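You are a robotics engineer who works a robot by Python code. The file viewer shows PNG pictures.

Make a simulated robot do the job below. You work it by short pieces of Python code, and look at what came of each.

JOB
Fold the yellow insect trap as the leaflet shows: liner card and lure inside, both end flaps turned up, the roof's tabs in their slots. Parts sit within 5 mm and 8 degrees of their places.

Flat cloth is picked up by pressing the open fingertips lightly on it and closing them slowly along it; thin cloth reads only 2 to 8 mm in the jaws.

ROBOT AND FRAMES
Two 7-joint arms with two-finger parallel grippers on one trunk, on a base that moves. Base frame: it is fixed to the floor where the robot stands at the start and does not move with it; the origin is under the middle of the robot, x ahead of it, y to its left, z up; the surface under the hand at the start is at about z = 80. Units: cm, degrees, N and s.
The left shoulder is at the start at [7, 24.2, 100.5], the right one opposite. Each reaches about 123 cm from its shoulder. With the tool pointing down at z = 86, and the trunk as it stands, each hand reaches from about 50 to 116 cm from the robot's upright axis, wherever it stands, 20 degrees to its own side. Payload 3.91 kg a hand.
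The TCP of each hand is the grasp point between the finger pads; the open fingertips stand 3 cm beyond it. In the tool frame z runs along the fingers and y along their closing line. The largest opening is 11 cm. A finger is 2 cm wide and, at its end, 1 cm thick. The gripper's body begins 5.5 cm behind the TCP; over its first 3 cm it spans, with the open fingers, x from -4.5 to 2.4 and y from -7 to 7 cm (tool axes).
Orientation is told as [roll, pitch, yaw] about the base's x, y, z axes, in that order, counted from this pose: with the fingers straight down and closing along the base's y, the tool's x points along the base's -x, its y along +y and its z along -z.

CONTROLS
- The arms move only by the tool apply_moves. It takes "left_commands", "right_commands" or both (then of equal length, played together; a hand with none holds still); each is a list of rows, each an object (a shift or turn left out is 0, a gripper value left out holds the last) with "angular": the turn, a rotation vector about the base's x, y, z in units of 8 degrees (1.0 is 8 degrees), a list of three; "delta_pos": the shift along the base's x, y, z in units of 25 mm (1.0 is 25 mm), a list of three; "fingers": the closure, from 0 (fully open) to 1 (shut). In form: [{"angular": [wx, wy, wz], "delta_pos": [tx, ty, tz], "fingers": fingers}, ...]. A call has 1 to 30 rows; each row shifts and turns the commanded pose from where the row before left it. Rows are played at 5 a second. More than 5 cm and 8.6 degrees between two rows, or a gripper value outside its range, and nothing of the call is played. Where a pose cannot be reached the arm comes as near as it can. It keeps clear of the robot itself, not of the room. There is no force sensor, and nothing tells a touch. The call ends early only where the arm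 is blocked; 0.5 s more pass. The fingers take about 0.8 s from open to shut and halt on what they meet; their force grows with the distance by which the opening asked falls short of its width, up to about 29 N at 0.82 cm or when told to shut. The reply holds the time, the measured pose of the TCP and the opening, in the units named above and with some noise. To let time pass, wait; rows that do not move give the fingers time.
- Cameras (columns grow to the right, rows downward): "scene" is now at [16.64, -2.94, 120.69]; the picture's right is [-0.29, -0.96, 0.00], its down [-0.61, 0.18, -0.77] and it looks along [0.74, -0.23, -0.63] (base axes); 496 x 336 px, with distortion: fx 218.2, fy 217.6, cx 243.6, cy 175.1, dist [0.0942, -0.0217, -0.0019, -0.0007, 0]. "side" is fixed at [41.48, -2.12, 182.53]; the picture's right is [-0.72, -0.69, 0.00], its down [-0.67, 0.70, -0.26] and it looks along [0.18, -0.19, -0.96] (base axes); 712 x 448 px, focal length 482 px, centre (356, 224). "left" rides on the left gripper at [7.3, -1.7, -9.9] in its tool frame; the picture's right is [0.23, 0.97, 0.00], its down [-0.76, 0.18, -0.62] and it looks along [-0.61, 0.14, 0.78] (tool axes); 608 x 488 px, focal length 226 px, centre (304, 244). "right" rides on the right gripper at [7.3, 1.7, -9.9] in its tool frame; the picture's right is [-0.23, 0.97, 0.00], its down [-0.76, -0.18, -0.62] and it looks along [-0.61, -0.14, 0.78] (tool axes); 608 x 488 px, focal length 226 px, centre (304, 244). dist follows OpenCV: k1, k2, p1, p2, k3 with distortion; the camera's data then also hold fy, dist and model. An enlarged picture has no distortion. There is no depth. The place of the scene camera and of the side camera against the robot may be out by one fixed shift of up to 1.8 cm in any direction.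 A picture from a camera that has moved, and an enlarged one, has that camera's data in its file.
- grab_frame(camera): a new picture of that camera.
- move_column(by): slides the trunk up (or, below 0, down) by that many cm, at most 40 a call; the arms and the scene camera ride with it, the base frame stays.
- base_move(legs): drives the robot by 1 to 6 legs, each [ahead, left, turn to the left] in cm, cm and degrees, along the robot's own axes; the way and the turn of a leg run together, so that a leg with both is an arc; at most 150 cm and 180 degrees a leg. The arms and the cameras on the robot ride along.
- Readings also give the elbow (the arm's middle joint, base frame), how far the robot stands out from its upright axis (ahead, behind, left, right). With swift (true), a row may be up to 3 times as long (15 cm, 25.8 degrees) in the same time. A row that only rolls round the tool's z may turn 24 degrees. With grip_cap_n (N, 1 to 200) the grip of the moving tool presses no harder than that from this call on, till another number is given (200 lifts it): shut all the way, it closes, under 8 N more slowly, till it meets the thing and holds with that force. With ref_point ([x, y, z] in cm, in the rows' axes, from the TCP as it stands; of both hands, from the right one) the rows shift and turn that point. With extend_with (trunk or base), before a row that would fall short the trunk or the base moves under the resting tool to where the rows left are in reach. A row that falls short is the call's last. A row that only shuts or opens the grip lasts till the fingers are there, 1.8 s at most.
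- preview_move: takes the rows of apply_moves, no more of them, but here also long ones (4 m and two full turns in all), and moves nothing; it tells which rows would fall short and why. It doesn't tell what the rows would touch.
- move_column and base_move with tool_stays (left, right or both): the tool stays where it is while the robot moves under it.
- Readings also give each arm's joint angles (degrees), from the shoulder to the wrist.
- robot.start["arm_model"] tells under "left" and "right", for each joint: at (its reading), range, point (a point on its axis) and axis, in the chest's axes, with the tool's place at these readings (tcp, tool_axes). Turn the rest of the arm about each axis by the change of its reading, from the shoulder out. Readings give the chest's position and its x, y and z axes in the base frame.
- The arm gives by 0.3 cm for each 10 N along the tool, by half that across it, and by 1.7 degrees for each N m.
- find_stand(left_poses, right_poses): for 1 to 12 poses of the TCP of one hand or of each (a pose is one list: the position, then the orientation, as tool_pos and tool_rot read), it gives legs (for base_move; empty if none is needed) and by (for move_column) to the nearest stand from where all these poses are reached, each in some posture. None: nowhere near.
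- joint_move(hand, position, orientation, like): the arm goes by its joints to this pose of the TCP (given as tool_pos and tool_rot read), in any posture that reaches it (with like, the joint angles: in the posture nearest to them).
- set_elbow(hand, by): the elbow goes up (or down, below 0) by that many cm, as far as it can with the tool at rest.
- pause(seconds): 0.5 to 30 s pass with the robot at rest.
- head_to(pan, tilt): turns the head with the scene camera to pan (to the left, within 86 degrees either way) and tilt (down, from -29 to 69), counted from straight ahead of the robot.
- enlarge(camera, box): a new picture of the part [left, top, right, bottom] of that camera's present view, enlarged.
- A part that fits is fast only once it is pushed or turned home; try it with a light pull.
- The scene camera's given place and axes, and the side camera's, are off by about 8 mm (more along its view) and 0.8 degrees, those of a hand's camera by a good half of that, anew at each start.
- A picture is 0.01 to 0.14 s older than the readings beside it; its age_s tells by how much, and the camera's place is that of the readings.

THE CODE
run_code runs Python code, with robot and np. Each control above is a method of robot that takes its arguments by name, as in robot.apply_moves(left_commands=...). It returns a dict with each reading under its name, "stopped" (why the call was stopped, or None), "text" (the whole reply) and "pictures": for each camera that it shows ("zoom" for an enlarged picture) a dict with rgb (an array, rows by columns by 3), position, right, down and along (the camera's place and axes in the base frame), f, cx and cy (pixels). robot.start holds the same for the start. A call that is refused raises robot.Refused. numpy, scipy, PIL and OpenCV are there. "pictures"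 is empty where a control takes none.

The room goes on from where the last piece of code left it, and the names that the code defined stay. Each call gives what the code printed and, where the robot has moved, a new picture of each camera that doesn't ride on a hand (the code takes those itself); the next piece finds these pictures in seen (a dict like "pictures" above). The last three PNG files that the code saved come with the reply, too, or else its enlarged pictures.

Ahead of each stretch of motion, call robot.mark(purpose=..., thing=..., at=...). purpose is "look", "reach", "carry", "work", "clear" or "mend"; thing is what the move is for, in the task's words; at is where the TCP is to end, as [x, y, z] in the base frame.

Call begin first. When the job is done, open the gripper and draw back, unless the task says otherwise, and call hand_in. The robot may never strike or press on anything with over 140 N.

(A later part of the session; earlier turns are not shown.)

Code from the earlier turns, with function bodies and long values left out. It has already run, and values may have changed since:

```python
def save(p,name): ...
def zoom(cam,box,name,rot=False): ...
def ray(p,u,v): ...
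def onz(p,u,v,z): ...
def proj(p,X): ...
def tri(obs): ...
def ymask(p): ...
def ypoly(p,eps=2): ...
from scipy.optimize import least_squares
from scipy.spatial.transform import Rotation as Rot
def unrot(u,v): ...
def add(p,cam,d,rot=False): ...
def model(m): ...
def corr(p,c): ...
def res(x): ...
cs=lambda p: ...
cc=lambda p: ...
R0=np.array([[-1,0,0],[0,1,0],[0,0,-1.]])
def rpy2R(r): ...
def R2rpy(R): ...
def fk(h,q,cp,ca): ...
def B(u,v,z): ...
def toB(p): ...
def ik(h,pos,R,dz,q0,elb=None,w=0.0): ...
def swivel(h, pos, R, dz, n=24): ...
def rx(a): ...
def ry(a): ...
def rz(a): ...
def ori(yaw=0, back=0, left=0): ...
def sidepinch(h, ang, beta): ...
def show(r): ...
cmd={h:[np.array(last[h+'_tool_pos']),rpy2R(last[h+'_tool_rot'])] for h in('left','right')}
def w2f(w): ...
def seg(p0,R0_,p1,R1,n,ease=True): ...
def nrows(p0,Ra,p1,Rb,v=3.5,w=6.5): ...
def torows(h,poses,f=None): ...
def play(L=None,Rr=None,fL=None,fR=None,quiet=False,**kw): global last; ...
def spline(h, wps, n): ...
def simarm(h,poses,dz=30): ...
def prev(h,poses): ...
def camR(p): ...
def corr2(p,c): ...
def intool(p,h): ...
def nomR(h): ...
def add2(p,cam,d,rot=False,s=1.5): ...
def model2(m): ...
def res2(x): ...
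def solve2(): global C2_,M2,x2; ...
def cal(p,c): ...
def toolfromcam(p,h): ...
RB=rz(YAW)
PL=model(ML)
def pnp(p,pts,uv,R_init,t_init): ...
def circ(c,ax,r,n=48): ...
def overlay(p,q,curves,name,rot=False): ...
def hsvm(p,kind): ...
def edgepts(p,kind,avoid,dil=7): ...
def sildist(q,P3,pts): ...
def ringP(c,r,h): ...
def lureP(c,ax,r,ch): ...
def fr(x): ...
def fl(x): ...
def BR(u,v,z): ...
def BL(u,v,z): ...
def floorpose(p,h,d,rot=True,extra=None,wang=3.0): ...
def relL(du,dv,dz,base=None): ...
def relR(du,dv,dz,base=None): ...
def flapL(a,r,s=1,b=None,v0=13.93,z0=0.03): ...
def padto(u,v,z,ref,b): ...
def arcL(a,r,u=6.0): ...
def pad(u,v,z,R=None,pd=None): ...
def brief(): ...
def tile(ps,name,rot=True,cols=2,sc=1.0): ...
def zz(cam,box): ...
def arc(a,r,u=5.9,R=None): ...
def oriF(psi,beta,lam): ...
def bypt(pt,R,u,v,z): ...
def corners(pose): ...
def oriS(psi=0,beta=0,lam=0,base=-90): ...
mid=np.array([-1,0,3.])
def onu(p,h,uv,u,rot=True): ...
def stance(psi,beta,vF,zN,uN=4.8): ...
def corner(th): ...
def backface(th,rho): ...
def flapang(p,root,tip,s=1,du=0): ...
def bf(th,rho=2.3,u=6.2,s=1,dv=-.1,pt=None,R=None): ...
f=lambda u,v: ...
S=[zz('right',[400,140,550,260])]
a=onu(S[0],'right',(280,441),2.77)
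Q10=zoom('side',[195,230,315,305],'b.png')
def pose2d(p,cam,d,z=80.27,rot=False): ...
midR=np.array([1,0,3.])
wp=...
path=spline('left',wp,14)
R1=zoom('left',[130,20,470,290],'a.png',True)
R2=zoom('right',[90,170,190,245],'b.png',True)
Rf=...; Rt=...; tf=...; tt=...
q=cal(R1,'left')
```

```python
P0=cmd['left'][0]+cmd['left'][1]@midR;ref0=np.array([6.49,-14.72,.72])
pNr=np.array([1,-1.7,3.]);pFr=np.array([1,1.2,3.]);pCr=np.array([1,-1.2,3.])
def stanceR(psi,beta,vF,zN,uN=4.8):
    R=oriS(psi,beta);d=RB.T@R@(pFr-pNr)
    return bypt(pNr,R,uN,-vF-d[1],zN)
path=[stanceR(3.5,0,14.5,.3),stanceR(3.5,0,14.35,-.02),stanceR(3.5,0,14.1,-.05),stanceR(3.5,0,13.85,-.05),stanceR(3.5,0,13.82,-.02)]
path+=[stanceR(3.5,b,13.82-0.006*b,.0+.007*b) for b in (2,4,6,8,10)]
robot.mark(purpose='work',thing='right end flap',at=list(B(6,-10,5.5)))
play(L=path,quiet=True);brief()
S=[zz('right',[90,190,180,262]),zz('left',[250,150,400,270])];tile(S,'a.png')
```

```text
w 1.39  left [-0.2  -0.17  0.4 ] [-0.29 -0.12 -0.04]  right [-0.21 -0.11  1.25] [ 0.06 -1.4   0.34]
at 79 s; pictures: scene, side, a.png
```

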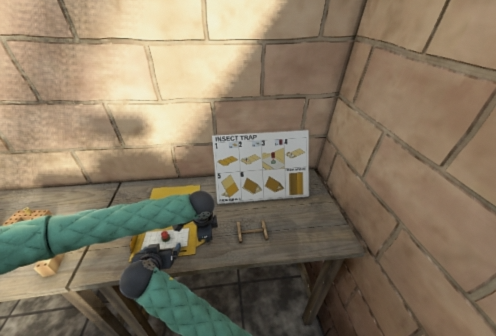

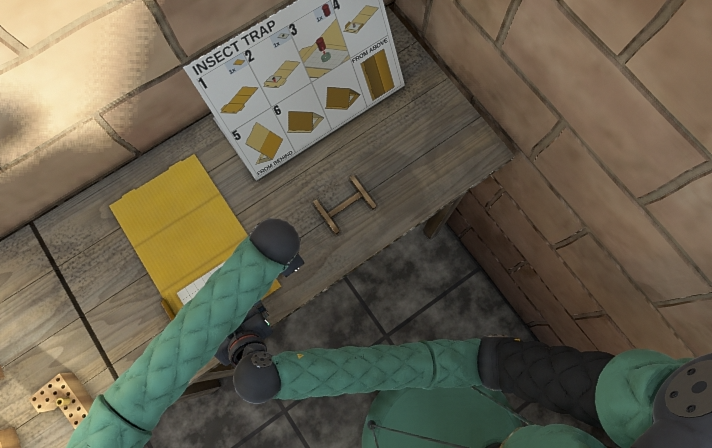

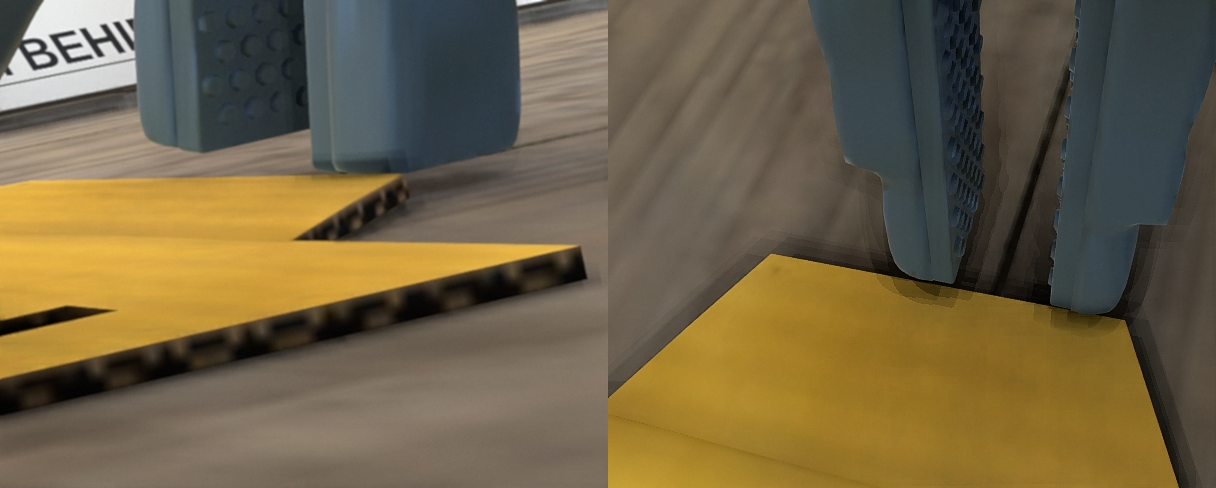

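```python
R3=zoom('left',[130,20,470,290],'a.png',True)
R4=zoom('side',[95,148,215,223],'b.png')
```

```text
at 79 s; pictures: a.png, b.png
```

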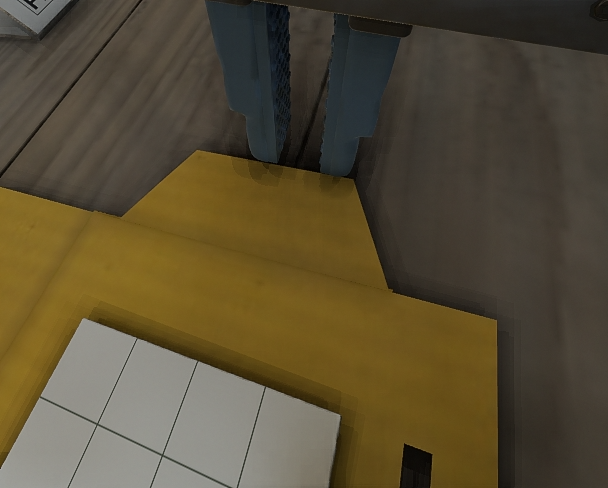

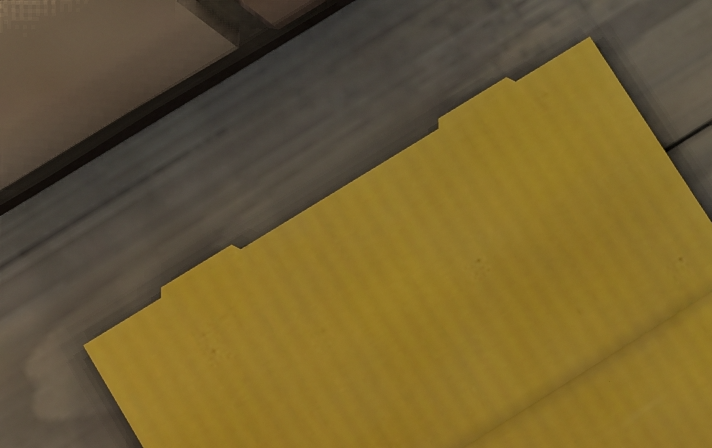

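```python
tt,Rt,Rf,tf=floorpose(R3,'left',{'NR':(497,320),'Rnr':(388,288),'Rnt':(355,179),'Rft':(198,150),'Rfr':(122,216),'c1R':(95,210),'sRfr':(404,443),'sRnr':(432,455)})
for n,c in(('N',pNr),('Npad',np.array([1,-.8,3])),('Fpad',np.array([1,.8,3]))): print(n,tt+Rt@c,'cmd',ref0+RB.T@(cmd['left'][0]+cmd['left'][1]@c-P0))
print('right cam: tip',onu(S[0],'right',(402,173),4.4),'Npad',onu(S[0],'right',(313,170),5.6),'Fpad',onu(S[0],'right',(197,153),7.2),'N outer',onu(S[0],'right',(519,145),4.8))
```

```text
floor at [-0.05 -0.23  0.41] rot [-0.05  0.32 -0.65] rms 0.94
N [  4.8  -14.19   0.24] cmd [  4.8  -13.93   0.07]
Npad [  5.69 -14.12   0.41] cmd [  5.68 -13.88   0.23]
Fpad [  7.26 -14.01   0.7 ] cmd [  7.26 -13.78   0.5 ]
right cam: tip [  4.4  -14.55   0.13] Npad [  5.6  -14.59   0.19] Fpad [  7.2  -14.49   0.48] N outer [  4.8  -16.61   0.09]
at 79 s; pictures: none, as the robot has not moved
```

```python
P0=cmd['left'][0]+cmd['left'][1]@pNr;ref0=np.array([4.8,-14.19,.24])
robot.mark(purpose='mend',thing='right end flap (fingers fell short of its edge)',at=list(B(6.5,-15,3)))
path=[stanceR(3.5,6,14.3,.25),stanceR(3.5,2,14.4,.12),stanceR(3.5,0,14.35,-.05),stanceR(3.5,0,14.1,-.08),stanceR(3.5,0,13.8,-.08)]
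play(L=path,quiet=True);brief()
S=[zz('right',[90,190,180,262]),zz('left',[250,150,400,270])];tile(S,'a.png')
```

```text
w 1.39  left [-0.09 -0.4   0.83] [-0.29 -0.12 -0.04]  right [-0.14 -0.15  1.31] [ 0.06 -1.4   0.34]
at 80 s; pictures: scene, side, a.png
```

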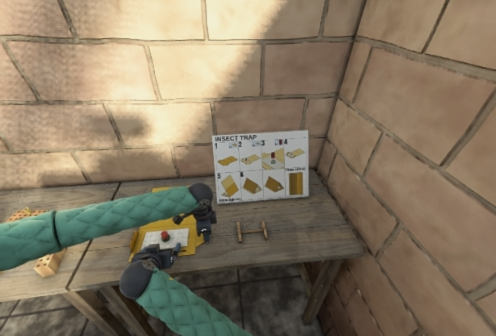

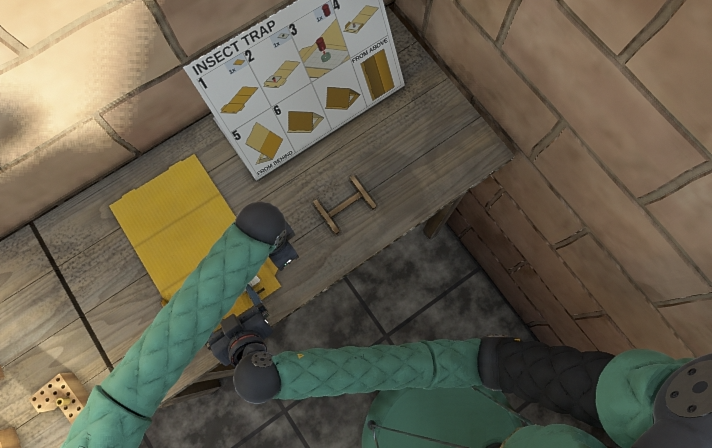

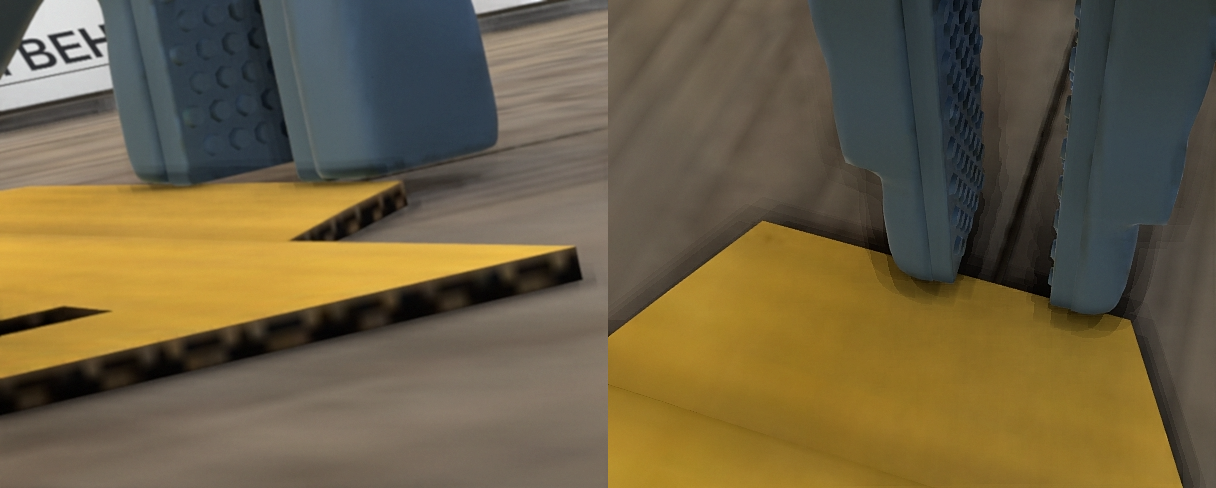

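```python
ref0=np.array([4.8,-13.93,.07])
path=[stanceR(3.5,0,13.75,.35),stanceR(3.5,0,14.2,.6),stanceR(3.5,0,14.7,.45),stanceR(3.5,0,14.7,.1),stanceR(3.5,0,14.5,-.08)]
play(L=path,quiet=True);brief()
S=[zz('right',[90,190,180,262]),zz('left',[250,150,400,270])];tile(S,'b.png');R3=zoom('left',[130,20,470,290],'a.png',True)
```

```text
w 1.38  left [-0.07  0.    0.39] [-0.09 -0.11 -0.14]  right [-0.12 -0.07  1.21] [ 0.   -1.3   0.36]
at 81 s; pictures: scene, side, b.png, a.png
```

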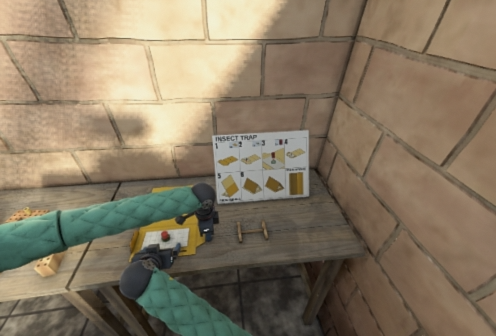

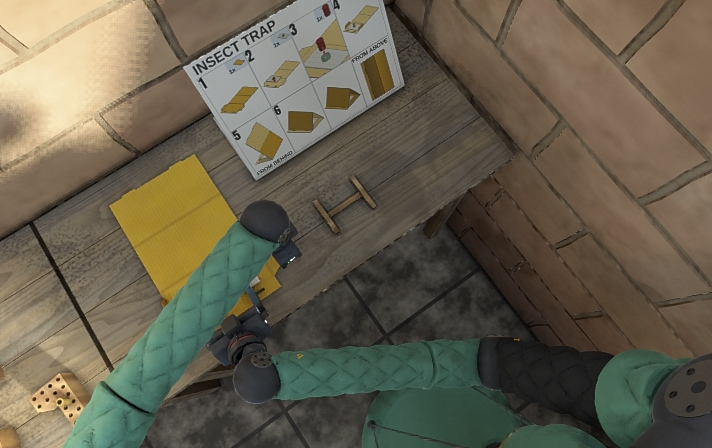

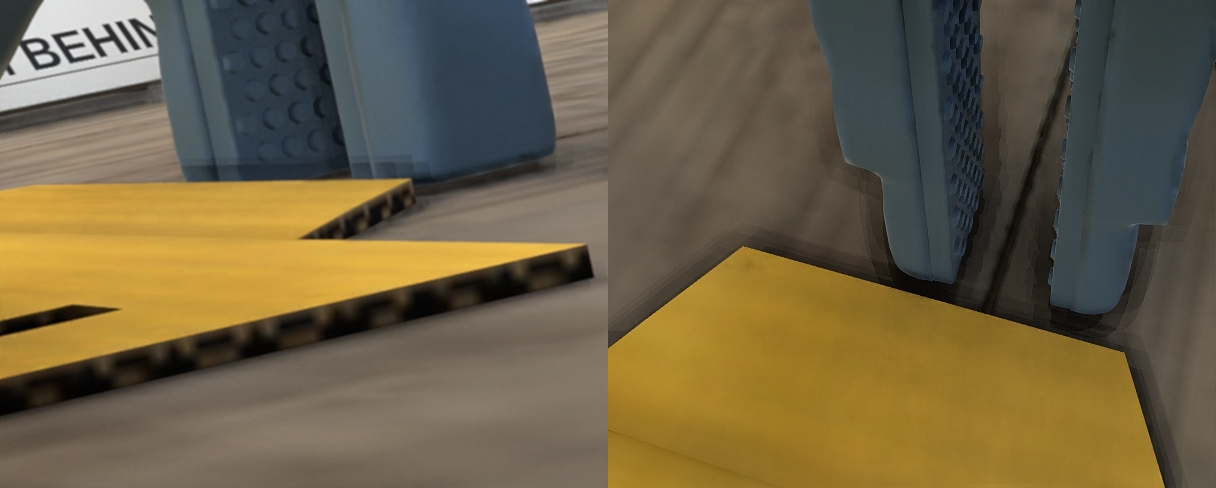

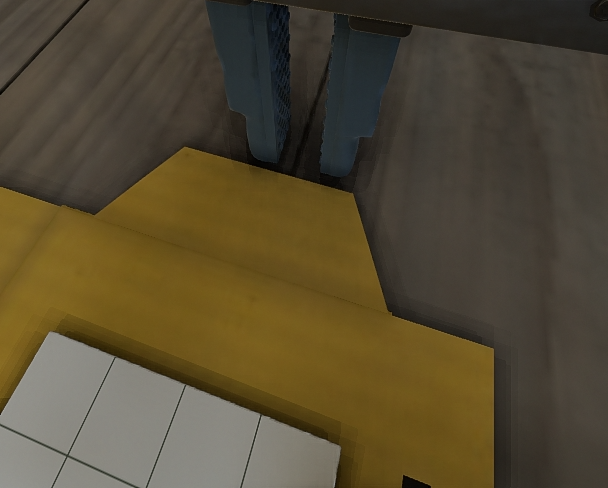

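```python
tt,Rt,Rf,tf=floorpose(R3,'left',{'NR':(494,349),'Rnr':(387,312),'Rnt':(353,193),'Rft':(185,146),'Rfr':(94,214),'c1R':(62,205),'sRfr':(403,475)})
for n,c in(('N',pNr),('F',pFr)): print(n,tt+Rt@c,'cmd',ref0+RB.T@(cmd['left'][0]+cmd['left'][1]@c-P0))
gap=-(tt+Rt@pFr)[1]-14.15;vF=14.5-gap-0.42;print(gap,vF)
robot.mark(purpose='work',thing='right end flap',at=list(B(6,-10,5.5)))
play(L=[stanceR(3.5,0,14.5-gap,-.06),stanceR(3.5,0,vF+.15,-.06),stanceR(3.5,0,vF,-.05)],quiet=True);brief()
S=[zz('right',[90,190,180,262]),zz('left',[250,150,400,270])];tile(S,'b.png')
```

```text
floor at [-0.04 -0.36  0.22] rot [ 0.02  0.28 -0.67] rms 0.96
N [  4.86 -14.74   0.07] cmd [  4.8  -14.68  -0.08]
F [  7.75 -14.53   0.08] cmd [  7.69 -14.5   -0.08]
0.3844311349952907 13.69556886500471
w 1.41  left [-0.16 -0.41  0.4 ] [-0.29 -0.22 -0.34]  right [-0.05 -0.25  1.36] [ 0.06 -1.2   0.44]
at 82 s; pictures: scene, side, b.png
```

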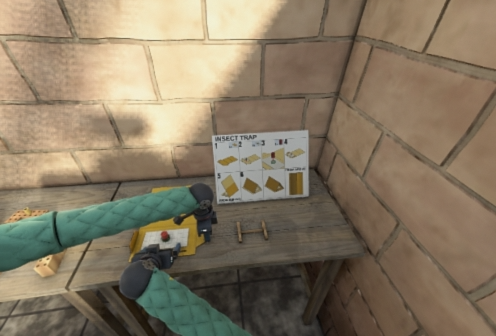

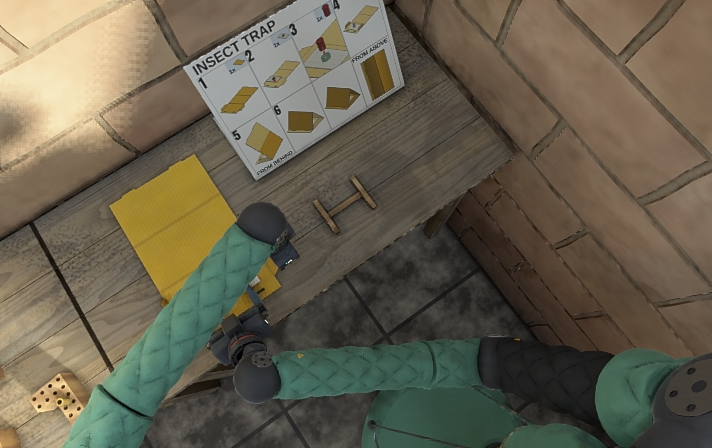

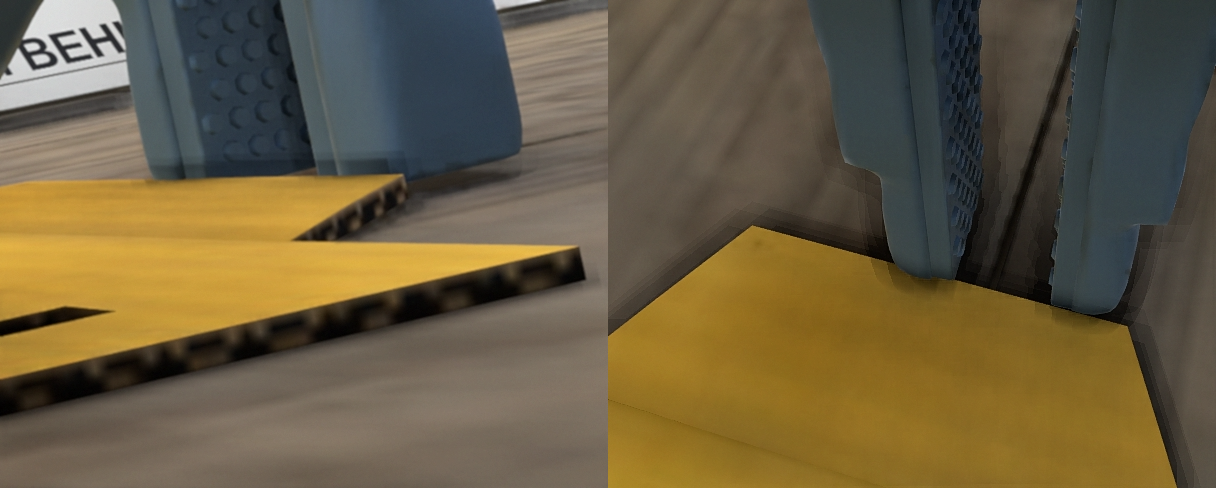

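```python
play(L=[stanceR(3.5,b,vF-0.009*b,-.05+.007*b) for b in (1.5,3.5,5.5,7.5,9.5)],quiet=True);brief()
S=[zz('right',[90,190,180,262]),zz('left',[250,150,400,270])];tile(S,'b.png')
```

```text
w 1.38  left [-0.15 -0.39  0.48] [-0.49 -0.13 -0.04]  right [-0.06 -0.23  1.36] [ 0.06 -1.2   0.44]
at 84 s; pictures: scene, side, b.png
```

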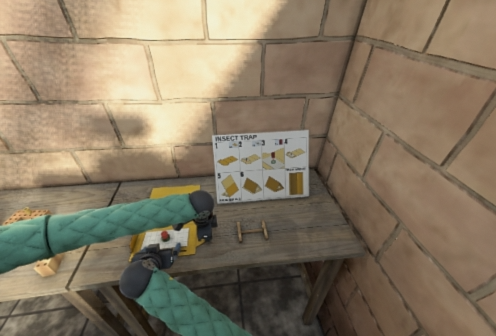

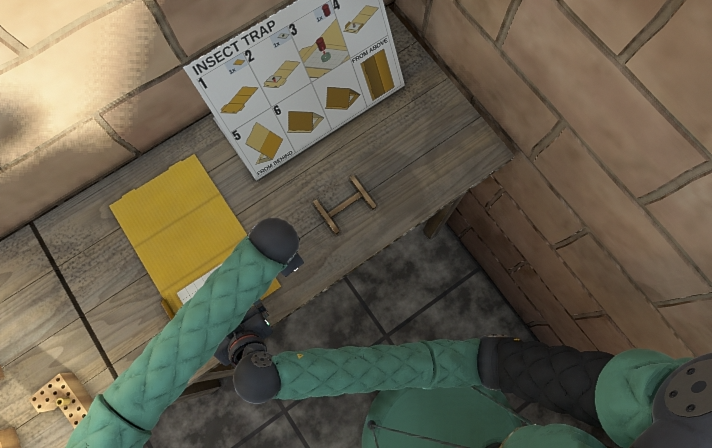

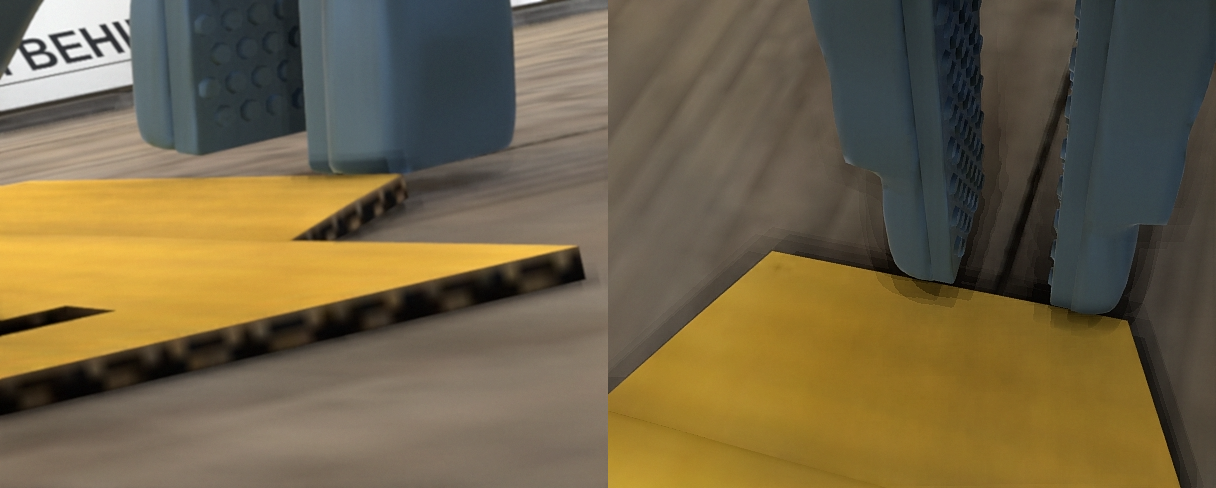

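```python
robot.mark(purpose='mend',thing='right end flap (fingers rode too high on its edge)',at=list(B(6.5,-15,3)))
path=[stanceR(4,7,14.2,.05),stanceR(4,3.5,14.45,0),stanceR(4,0,14.45,-.12),stanceR(4,0,14.15,-.22),stanceR(4,0,13.9,-.32),stanceR(4,0,13.68,-.38)]
play(L=path,quiet=True);brief()
S=[zz('right',[90,190,180,262]),zz('left',[250,150,400,270])];tile(S,'b.png');R3=zoom('left',[130,20,470,290],'a.png',True)
```

```text
w 1.37  left [-0.25 -0.47  0.63] [-0.4  -0.03 -0.14]  right [-0.09 -0.25  1.36] [ 0.06 -1.2   0.44]
at 85 s; pictures: scene, side, b.png, a.png
```

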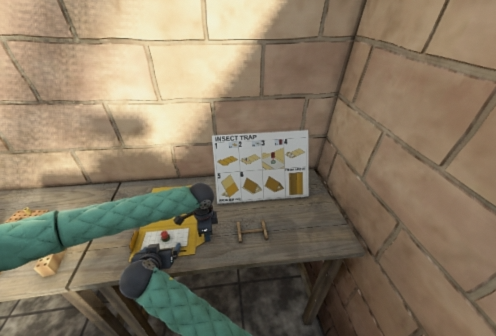

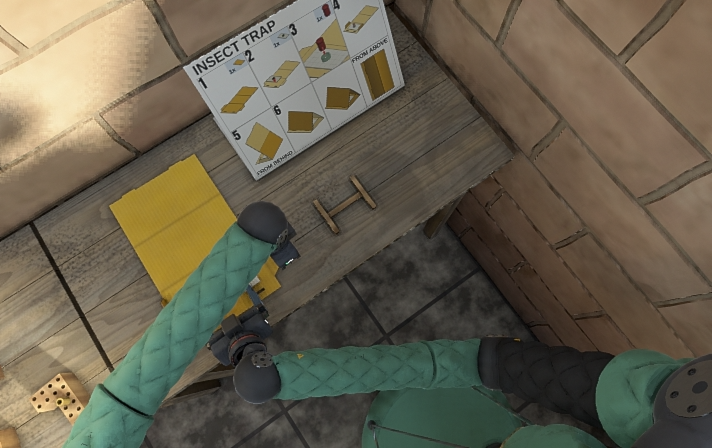

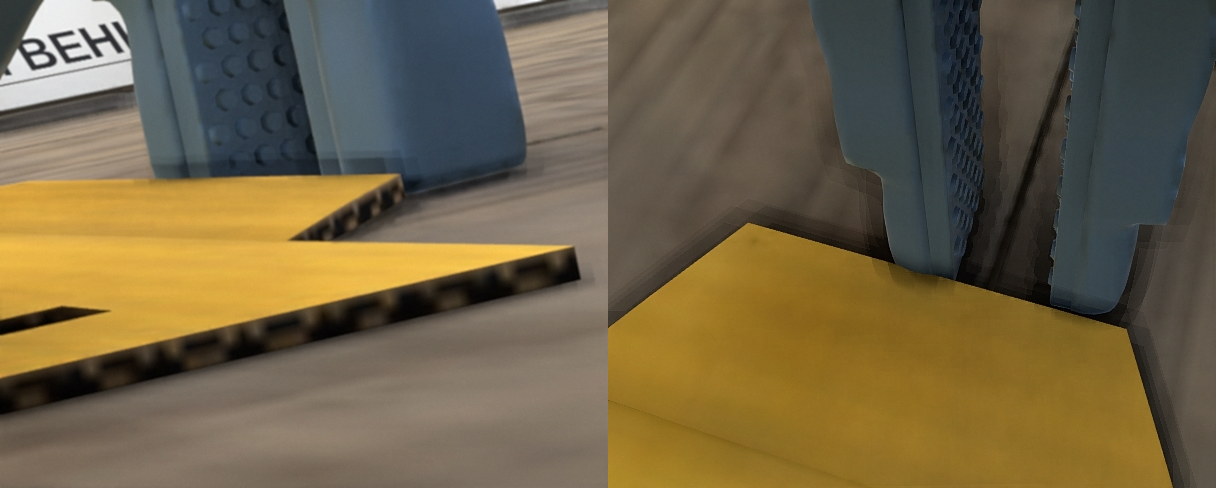

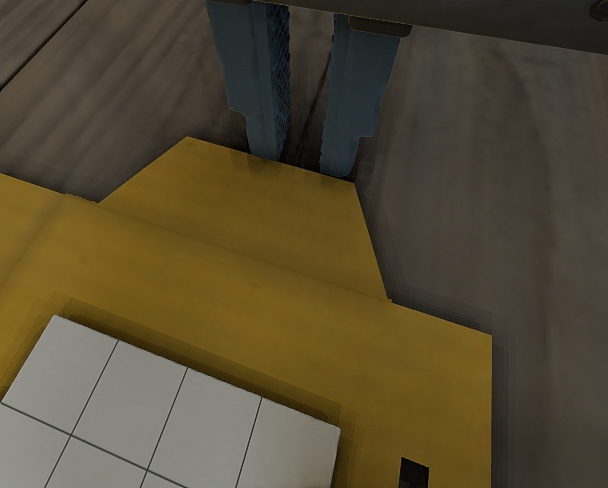

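```python
robot.mark(purpose='work',thing='right end flap',at=list(B(6,-10,5.5)))
play(L=[stanceR(4,b,13.66-0.009*b,-.34+.008*b) for b in (1,2.5,4,6,8,10)],quiet=True);brief()
S=[zz('right',[90,190,180,262]),zz('left',[250,150,400,270])];tile(S,'b.png')
```

```text
w 1.34  left [-0.23 -0.4   0.44] [-0.58 -0.24 -0.14]  right [-0.06 -0.23  1.36] [ 0.06 -1.2   0.44]
at 86 s; pictures: scene, side, b.png
```

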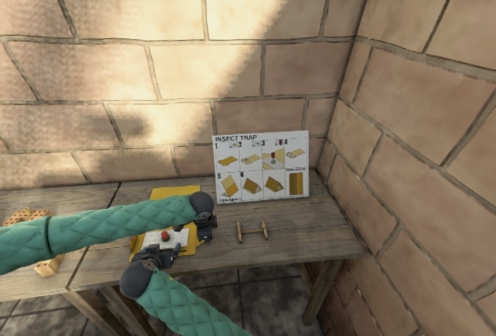

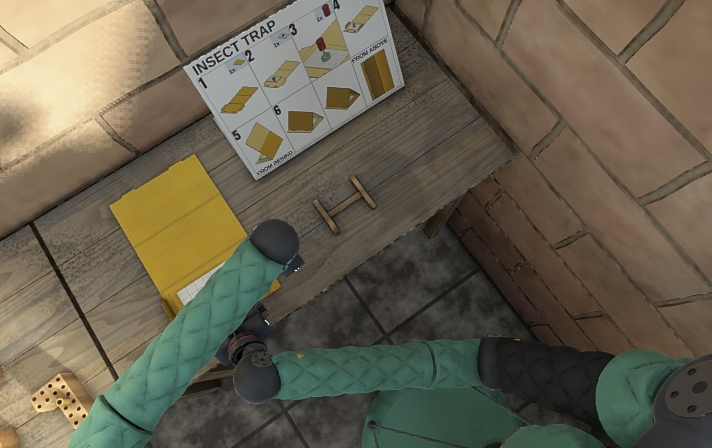

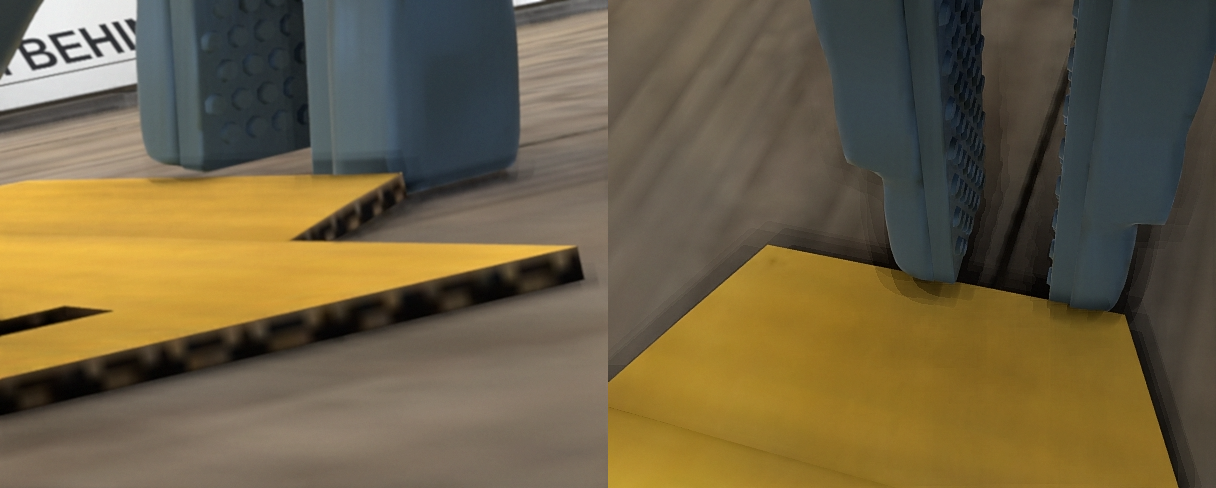

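```python
print('now',ref0+RB.T@(cmd['left'][0]+cmd['left'][1]@pNr-P0))
path=[bypt(pNr,oriS(ps,b),u,-v,z) for ps,b,u,v,z in((0,10,4.8,13.7,-.26),(-4,8,4.8,13.65,-.26),(-4.5,4,4.8,13.6,-.26),(-4.5,1.5,4.8,13.55,-.24),(-4.5,0,4.8,13.53,-.05),(-4.5,-1.5,4.8,13.52,.15),(-4.5,-3,4.8,13.5,.35))]
play(L=path,quiet=True);brief()
S=[zz('right',[90,190,180,262]),zz('left',[250,150,400,270])];tile(S,'b.png')
```

```text
now [  4.8  -13.77  -0.26]
w 1.36  left [-0.19 -0.44  0.17] [-0.72 -0.25  0.36]  right [-0.06 -0.25  1.37] [ 0.06 -1.2   0.44]
at 88 s; pictures: scene, side, b.png
```

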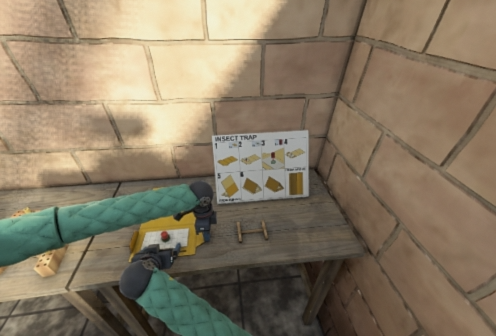

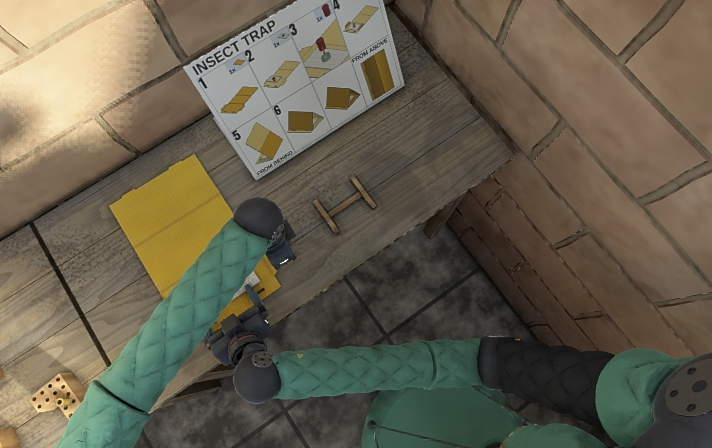

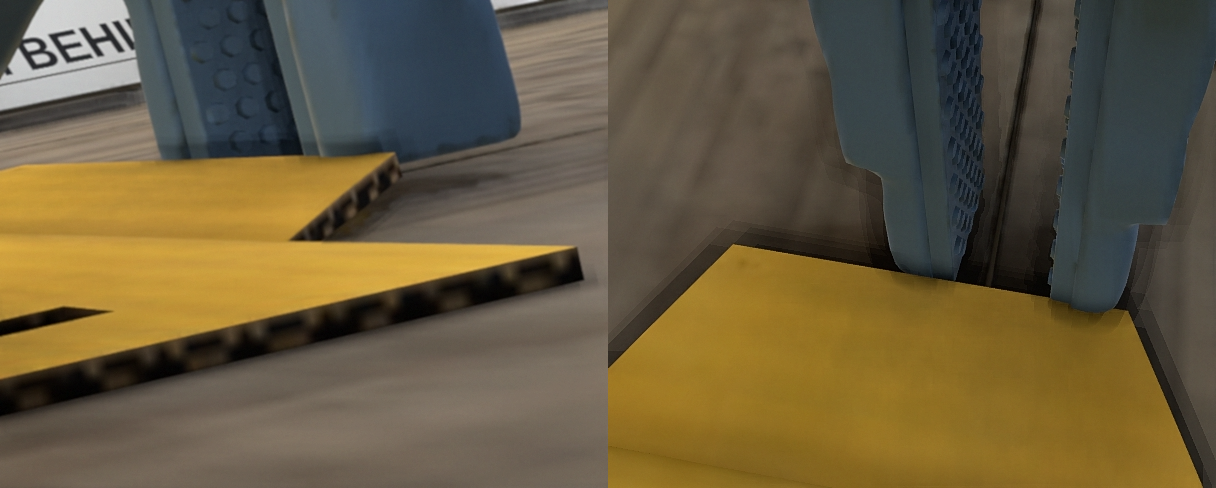

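```python
pFF=np.array([1,1.7,3.])
path=[bypt(pNr,oriS(-4.5,-5.5),4.8,-13.48,.44),bypt(pNr,oriS(-4.5,-7.5),4.8,-13.46,.52),bypt(pNr,oriS(-2,-7.5),4.8,-13.46,.52),bypt(pNr,oriS(.3,-7.5),4.8,-13.47,.52)]
c=ref0+RB.T@(path[-1][0]+path[-1][1]@pFr-P0);print('F',c)
path+=[bypt(pFr,oriS(2,-7.5),c[0],-13.46,c[2]),bypt(pFr,oriS(3.5,-7.5),c[0],-13.46,c[2])]
for th,itf,d_,b in((12,.62,.36,-7.5),(16,.6,.37,-7.5),(21,.58,.38,-7),(27,.55,.42,-6),(34,.5,.47,-5)):
    cv_,cz=corner(th);path.append(bypt(pFr,oriS(3.5,b),c[0],-(11+cv_-itf),cz-d_))
play(L=path,quiet=True);brief()
S=[zz('right',[90,190,200,278]),zz('left',[220,130,420,290])];tile(S,'b.png')
```

```text
F [  7.68 -13.45   0.14]
w 1.36  left [-0.09 -0.49  0.33] [-0.59 -0.14  0.06]  right [-0.06 -0.26  1.36] [ 0.07 -1.2   0.54]
at 91 s; pictures: scene, side, b.png
```

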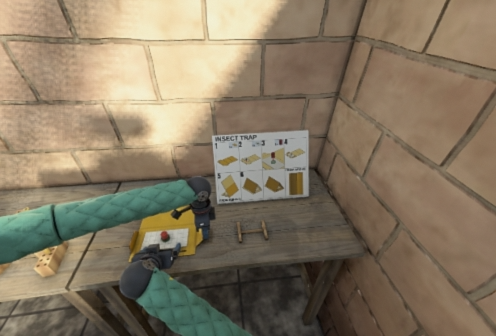

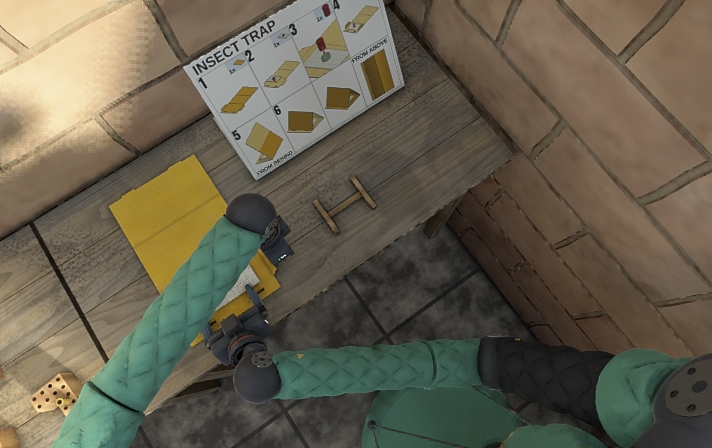

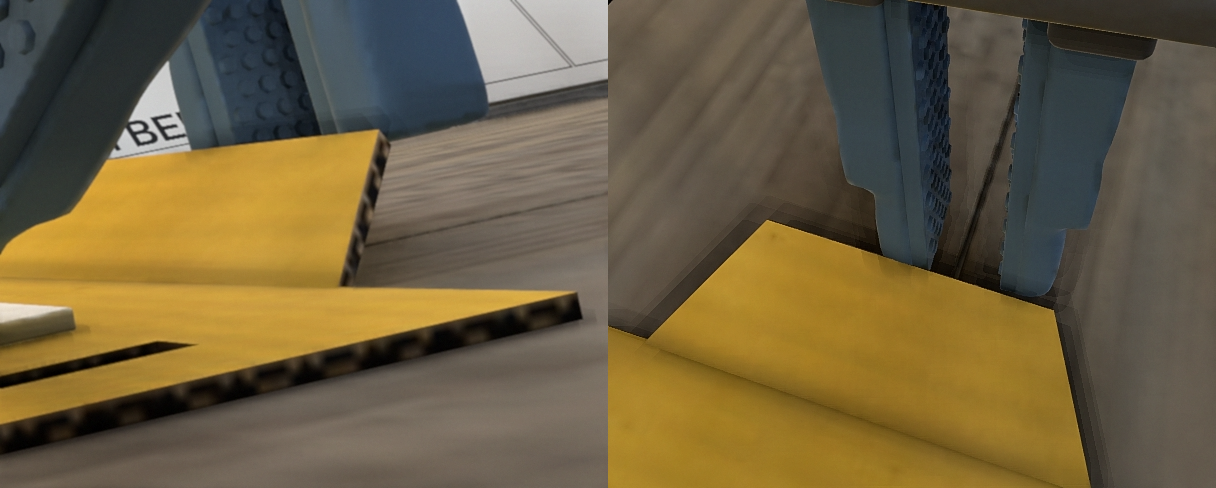

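```python
uF=c[0];path=[]
for th,itf,d_,b,ps in((46,.45,.56,-4,3),(60,.38,.7,-2.5,2)):
    cv_,cz=corner(th);path.append(bypt(pFr,oriS(ps,b),uF,-(11+cv_-itf),cz-d_))
Rr0=oriS(-.5,0)
path.append(bypt(pFr,oriS(1,-1),uF,-11.7,2.25))
def bfR(t): return bf(t,u=uF,s=-1,dv=.2,pt=pFr,R=Rr0)
path+=[bfR(t) for t in(92,110,128,144,158,168)]+[bypt(pFr,Rr0,uF,-8.6,z) for z in(.45,.15)]
play(L=path,quiet=True);brief()
S=[zz('right',[100,180,240,292])]
play(L=[bfR(t) for t in(165,148,128,108)]+[bypt(pFr,Rr0,uF,-v,z) for v,z in((11.2,2.5),(12.1,3.0))],quiet=True);brief()
S.append(zz('right',[100,180,240,292]));tile(S,'a.png');R5=zoom('left',[130,20,470,290],'b.png',True)
```

```text
w 1.37  left [-0.09  0.05  0.69] [ 0.3  -0.    0.06]  right [-0.1  -0.1   1.38] [ 0.   -1.4   0.26]  
w 1.36  left [-0.17 -0.15  0.31] [-0.   -0.1  -0.04]  right [-0.07 -0.12  1.38] [ 0.   -1.4   0.36]
at 95 s; pictures: scene, side, a.png, b.png
```

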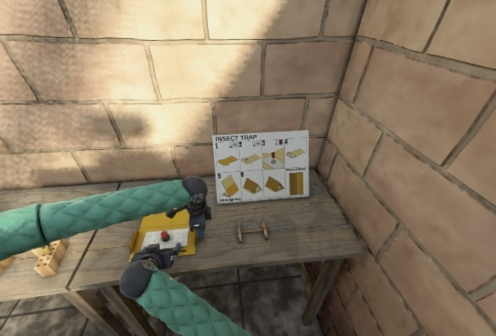

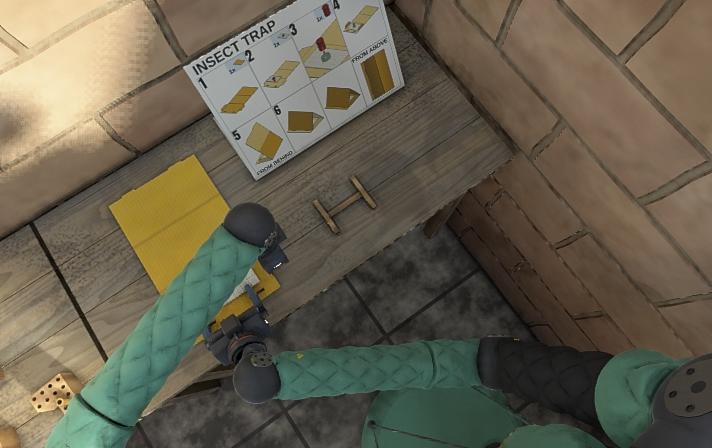

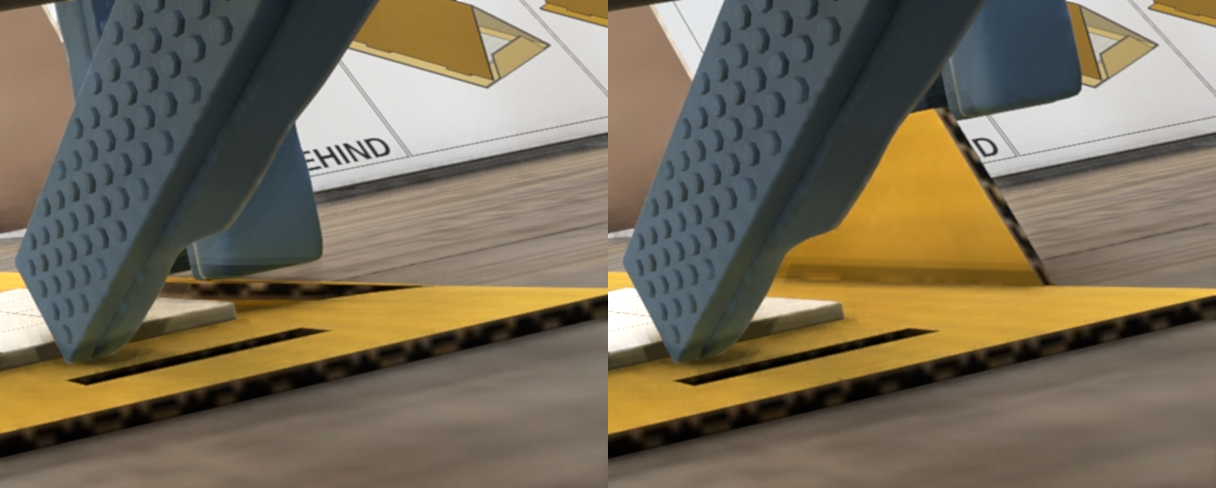

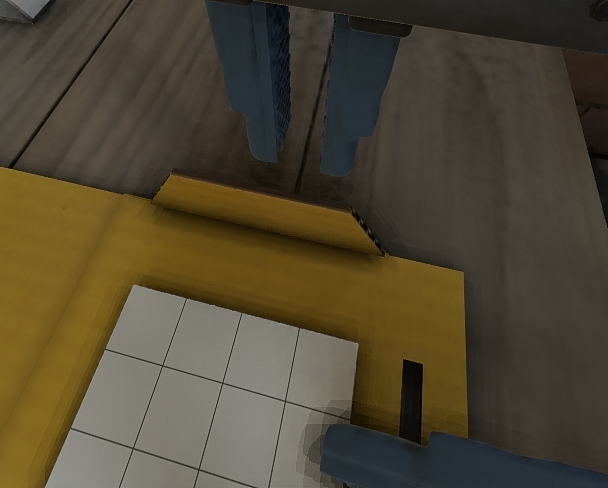

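```python
print(flapang(S[1],(431,284),(329,110),s=-1))
tt,Rt,Rf,tf=floorpose(R5,'left',{'NR':(463,271),'c1R':(124,193),'sRfr':(403,359),'sRnr':(422,361),'sRfl':(399,440),(3.49,-7.88,.22):(358,343),(11.43,-7.86,.22):(133,284)})
q=cal(R5,'left')
for a in (80,84,88,92):
    t=np.radians(a);print(a,[np.array(unrot(*proj(q,tf+Rf@np.array([u,-(11+3.15*np.cos(t)-.14*np.sin(t)),-.14+3.15*np.sin(t)+.14*np.cos(t)]))[0])) for u in (4.47,10.66)])
R6=zoom('left',[230,165,400,235],'a.png',True)
print('hand',tt+Rt@pFr,'cmd',ref0+RB.T@(cmd['left'][0]+cmd['left'][1]@pFr-P0))
```

```text
(84.0, array([  2.77, -11.13,   0.16]), array([  4.47, -11.44,   3.19]), 3.04)
floor at [-0.38 -0.97 -1.74] rot [-2.85 -3.48  1.83] rms 13.74
80 [array([355.28, 206.61]), array([188.82, 173.27])]
84 [array([354.76, 212.43]), array([186.71, 178.61])]
88 [array([354.15, 218.52]), array([184.63, 184.23])]
92 [array([353.45, 224.85]), array([182.59, 190.1 ])]
hand [  7.95 -12.12   4.07] cmd [  7.68 -12.1    3.  ]
at 95 s; pictures: a.png
```

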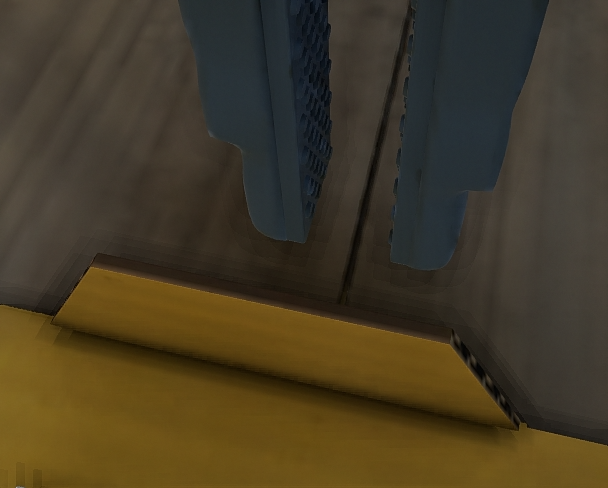

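```python
tt,Rt,Rf,tf=floorpose(R5,'left',{'NR':(463,271),'c1R':(124,193),'sRfr':(403,359),'sRnr':(422,361),'Rnr':(388,255),(3.49,-7.88,.22):(358,343),(11.43,-7.86,.22):(133,284)})
q=cal(R6,'left')
for a in (80,82,84,86,88):
    t=np.radians(a);print(a,[np.array(unrot(*proj(q,tf+Rf@np.array([u,-(11+3.15*np.cos(t)-.14*np.sin(t)),-.14+3.15*np.sin(t)+.14*np.cos(t)]))[0])) for u in (4.47,10.66)])
print('hand',tt+Rt@pFr,'cmd',ref0+RB.T@(cmd['left'][0]+cmd['left'][1]@pFr-P0))
a=onu(S[0],'right',(425,286),2.77)
for th in range(160,185,5):
    t=np.radians(th);e=a+np.array([1.7,-3.15*np.cos(t),3.15*np.sin(t)])*.9;print(th,np.array(unrot(*proj(cal(S[0],'right'),B(*e))[0])))
R7=zoom('scene',[120,215,215,270],'a.png');R8=zoom('right',[400,140,550,260],'b.png',True)
```

```text
floor at [ 0.07 -0.24  0.33] rot [ 0.12 -0.09 -0.47] rms 0.92
80 [array([454.73, 321.75]), array([104.31, 246.1 ])]
82 [array([453.89, 327.72]), array([101.63, 251.3 ])]
84 [array([453.01, 333.87]), array([ 98.97, 256.68])]
86 [array([452.09, 340.19]), array([ 96.33, 262.22])]
88 [array([451.14, 346.67]), array([ 93.71, 267.92])]
hand [  7.72 -12.31   3.1 ] cmd [  7.68 -12.1    3.  ]
160 [200.71 258.44]
165 [199.59 272.9 ]
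170 [199.65 287.48]
175 [200.88 302.05]
180 [203.29 316.5 ]
at 95 s; pictures: a.png, b.png
```

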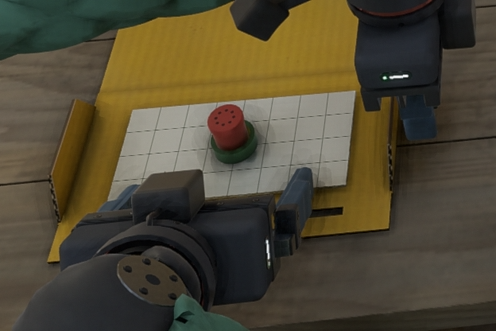

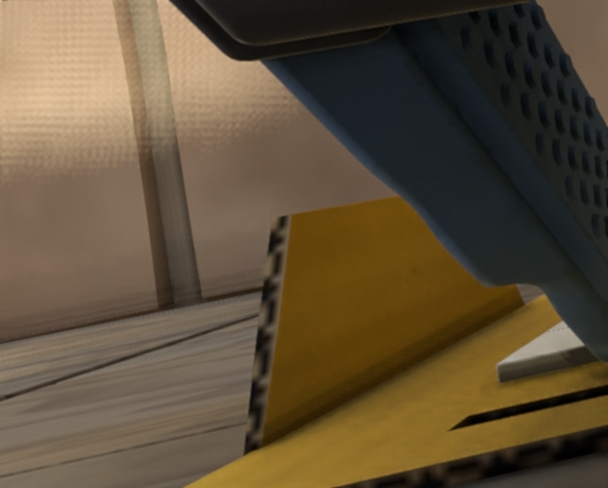

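```python
T1=zoom('side',[0,40,240,220],'a.png');T2=zoom('scene',[90,95,230,190],'b.png')
def oriE(psi=0,beta=0,lam=0): return RB@rz(psi)@rx(-lam)@ry(-beta)@R0
wL=4.5
wp=[(cmd['left'][0]+[0,0,1.8],cmd['left'][1]),bypt(midR,oriS(45,2),24,-6,4.5),bypt(midR,oriE(-.5,4),38,-.1,.9)]
path=spline('left',wp,17);print(prev('left',path));simarm('left',path)
```

```text
every row is in reach
2 [ 71.  24. -92.  99.  71. -83. -16.] err 0.0 elbB [-16.  30.  34.] wrB [  8. -13.  27.]
5 [ 71.  22. -90.  88.  72. -83.  -7.] err 0.0 elbB [-15.  28.  34.] wrB [ 15. -11.  26.]
8 [ 72.  17. -87.  72.  72. -82.   1.] err 0.0 elbB [-13.  25.  34.] wrB [24. -7. 26.]
11 [ 71.  13. -85.  59.  72. -80.  10.] err 0.0 elbB [-12.  21.  34.] wrB [31. -4. 25.]
14 [ 71.   8. -83.  44.  72. -77.  17.] err 0.0 elbB [-10.  16.  34.] wrB [35. -2. 24.]
16 [ 71.   5. -82.  35.  72. -75.  20.] err 0.0 elbB [-10.  13.  34.] wrB [37. -0. 23.]
at 95 s; pictures: scene, side, a.png, b.png
```

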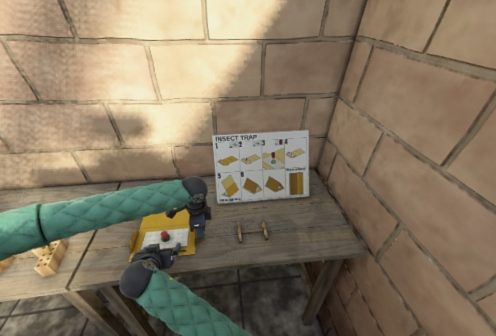

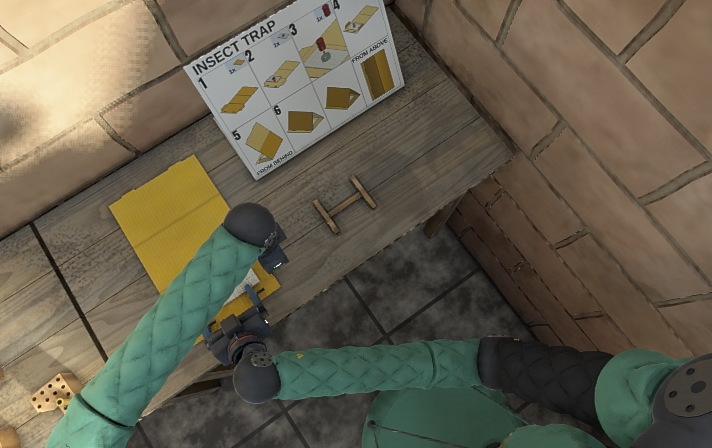

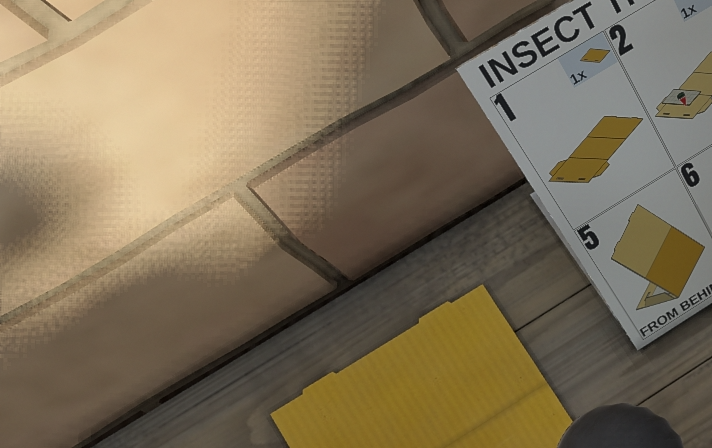

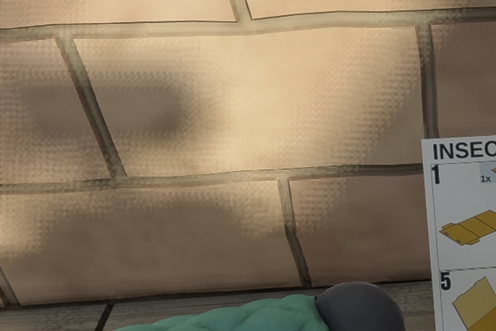

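```python
us=[]
for a,b in [((238,187),(283,176)),((342,284),(309,286)),((55,35),(245,22))]:
    X,e=tri([(cal(T1,'side'),*a),(cal(T2,'scene'),*b)]);print('wall',toB(X),e);us.append(toB(X)[0])
print('table back edge',toB(onz(cal(T1,'side'),300,318,80)))
if min(us)>43.8:
    robot.mark(purpose='reach',thing="roof's far edge",at=list(path[-1][0]))
    play(L=path,fL=[w2f(x) for x in np.linspace(1.4,wL,17)],quiet=True);brief()
    U1=zoom('left',[90,20,530,330],'a.png',True);U2=zoom('right',[270,195,350,255],'b.png',True)
```

```text
wall [45.04 -0.95 18.5 ] [0.03, 0.03]
wall [45.16 -0.88 -0.43] [0.13, 0.13]
wall [44.82 -0.53 39.14] [0.23, 0.23]
table back edge [44.1   3.97  0.  ]
w 4.52  left [-0.19 -0.07  0.23] [-0.   -0.2   0.06]  right [-0.08 -0.14  1.38] [ 0.   -1.4   0.36]
at 99 s; pictures: scene, side, a.png, b.png
```

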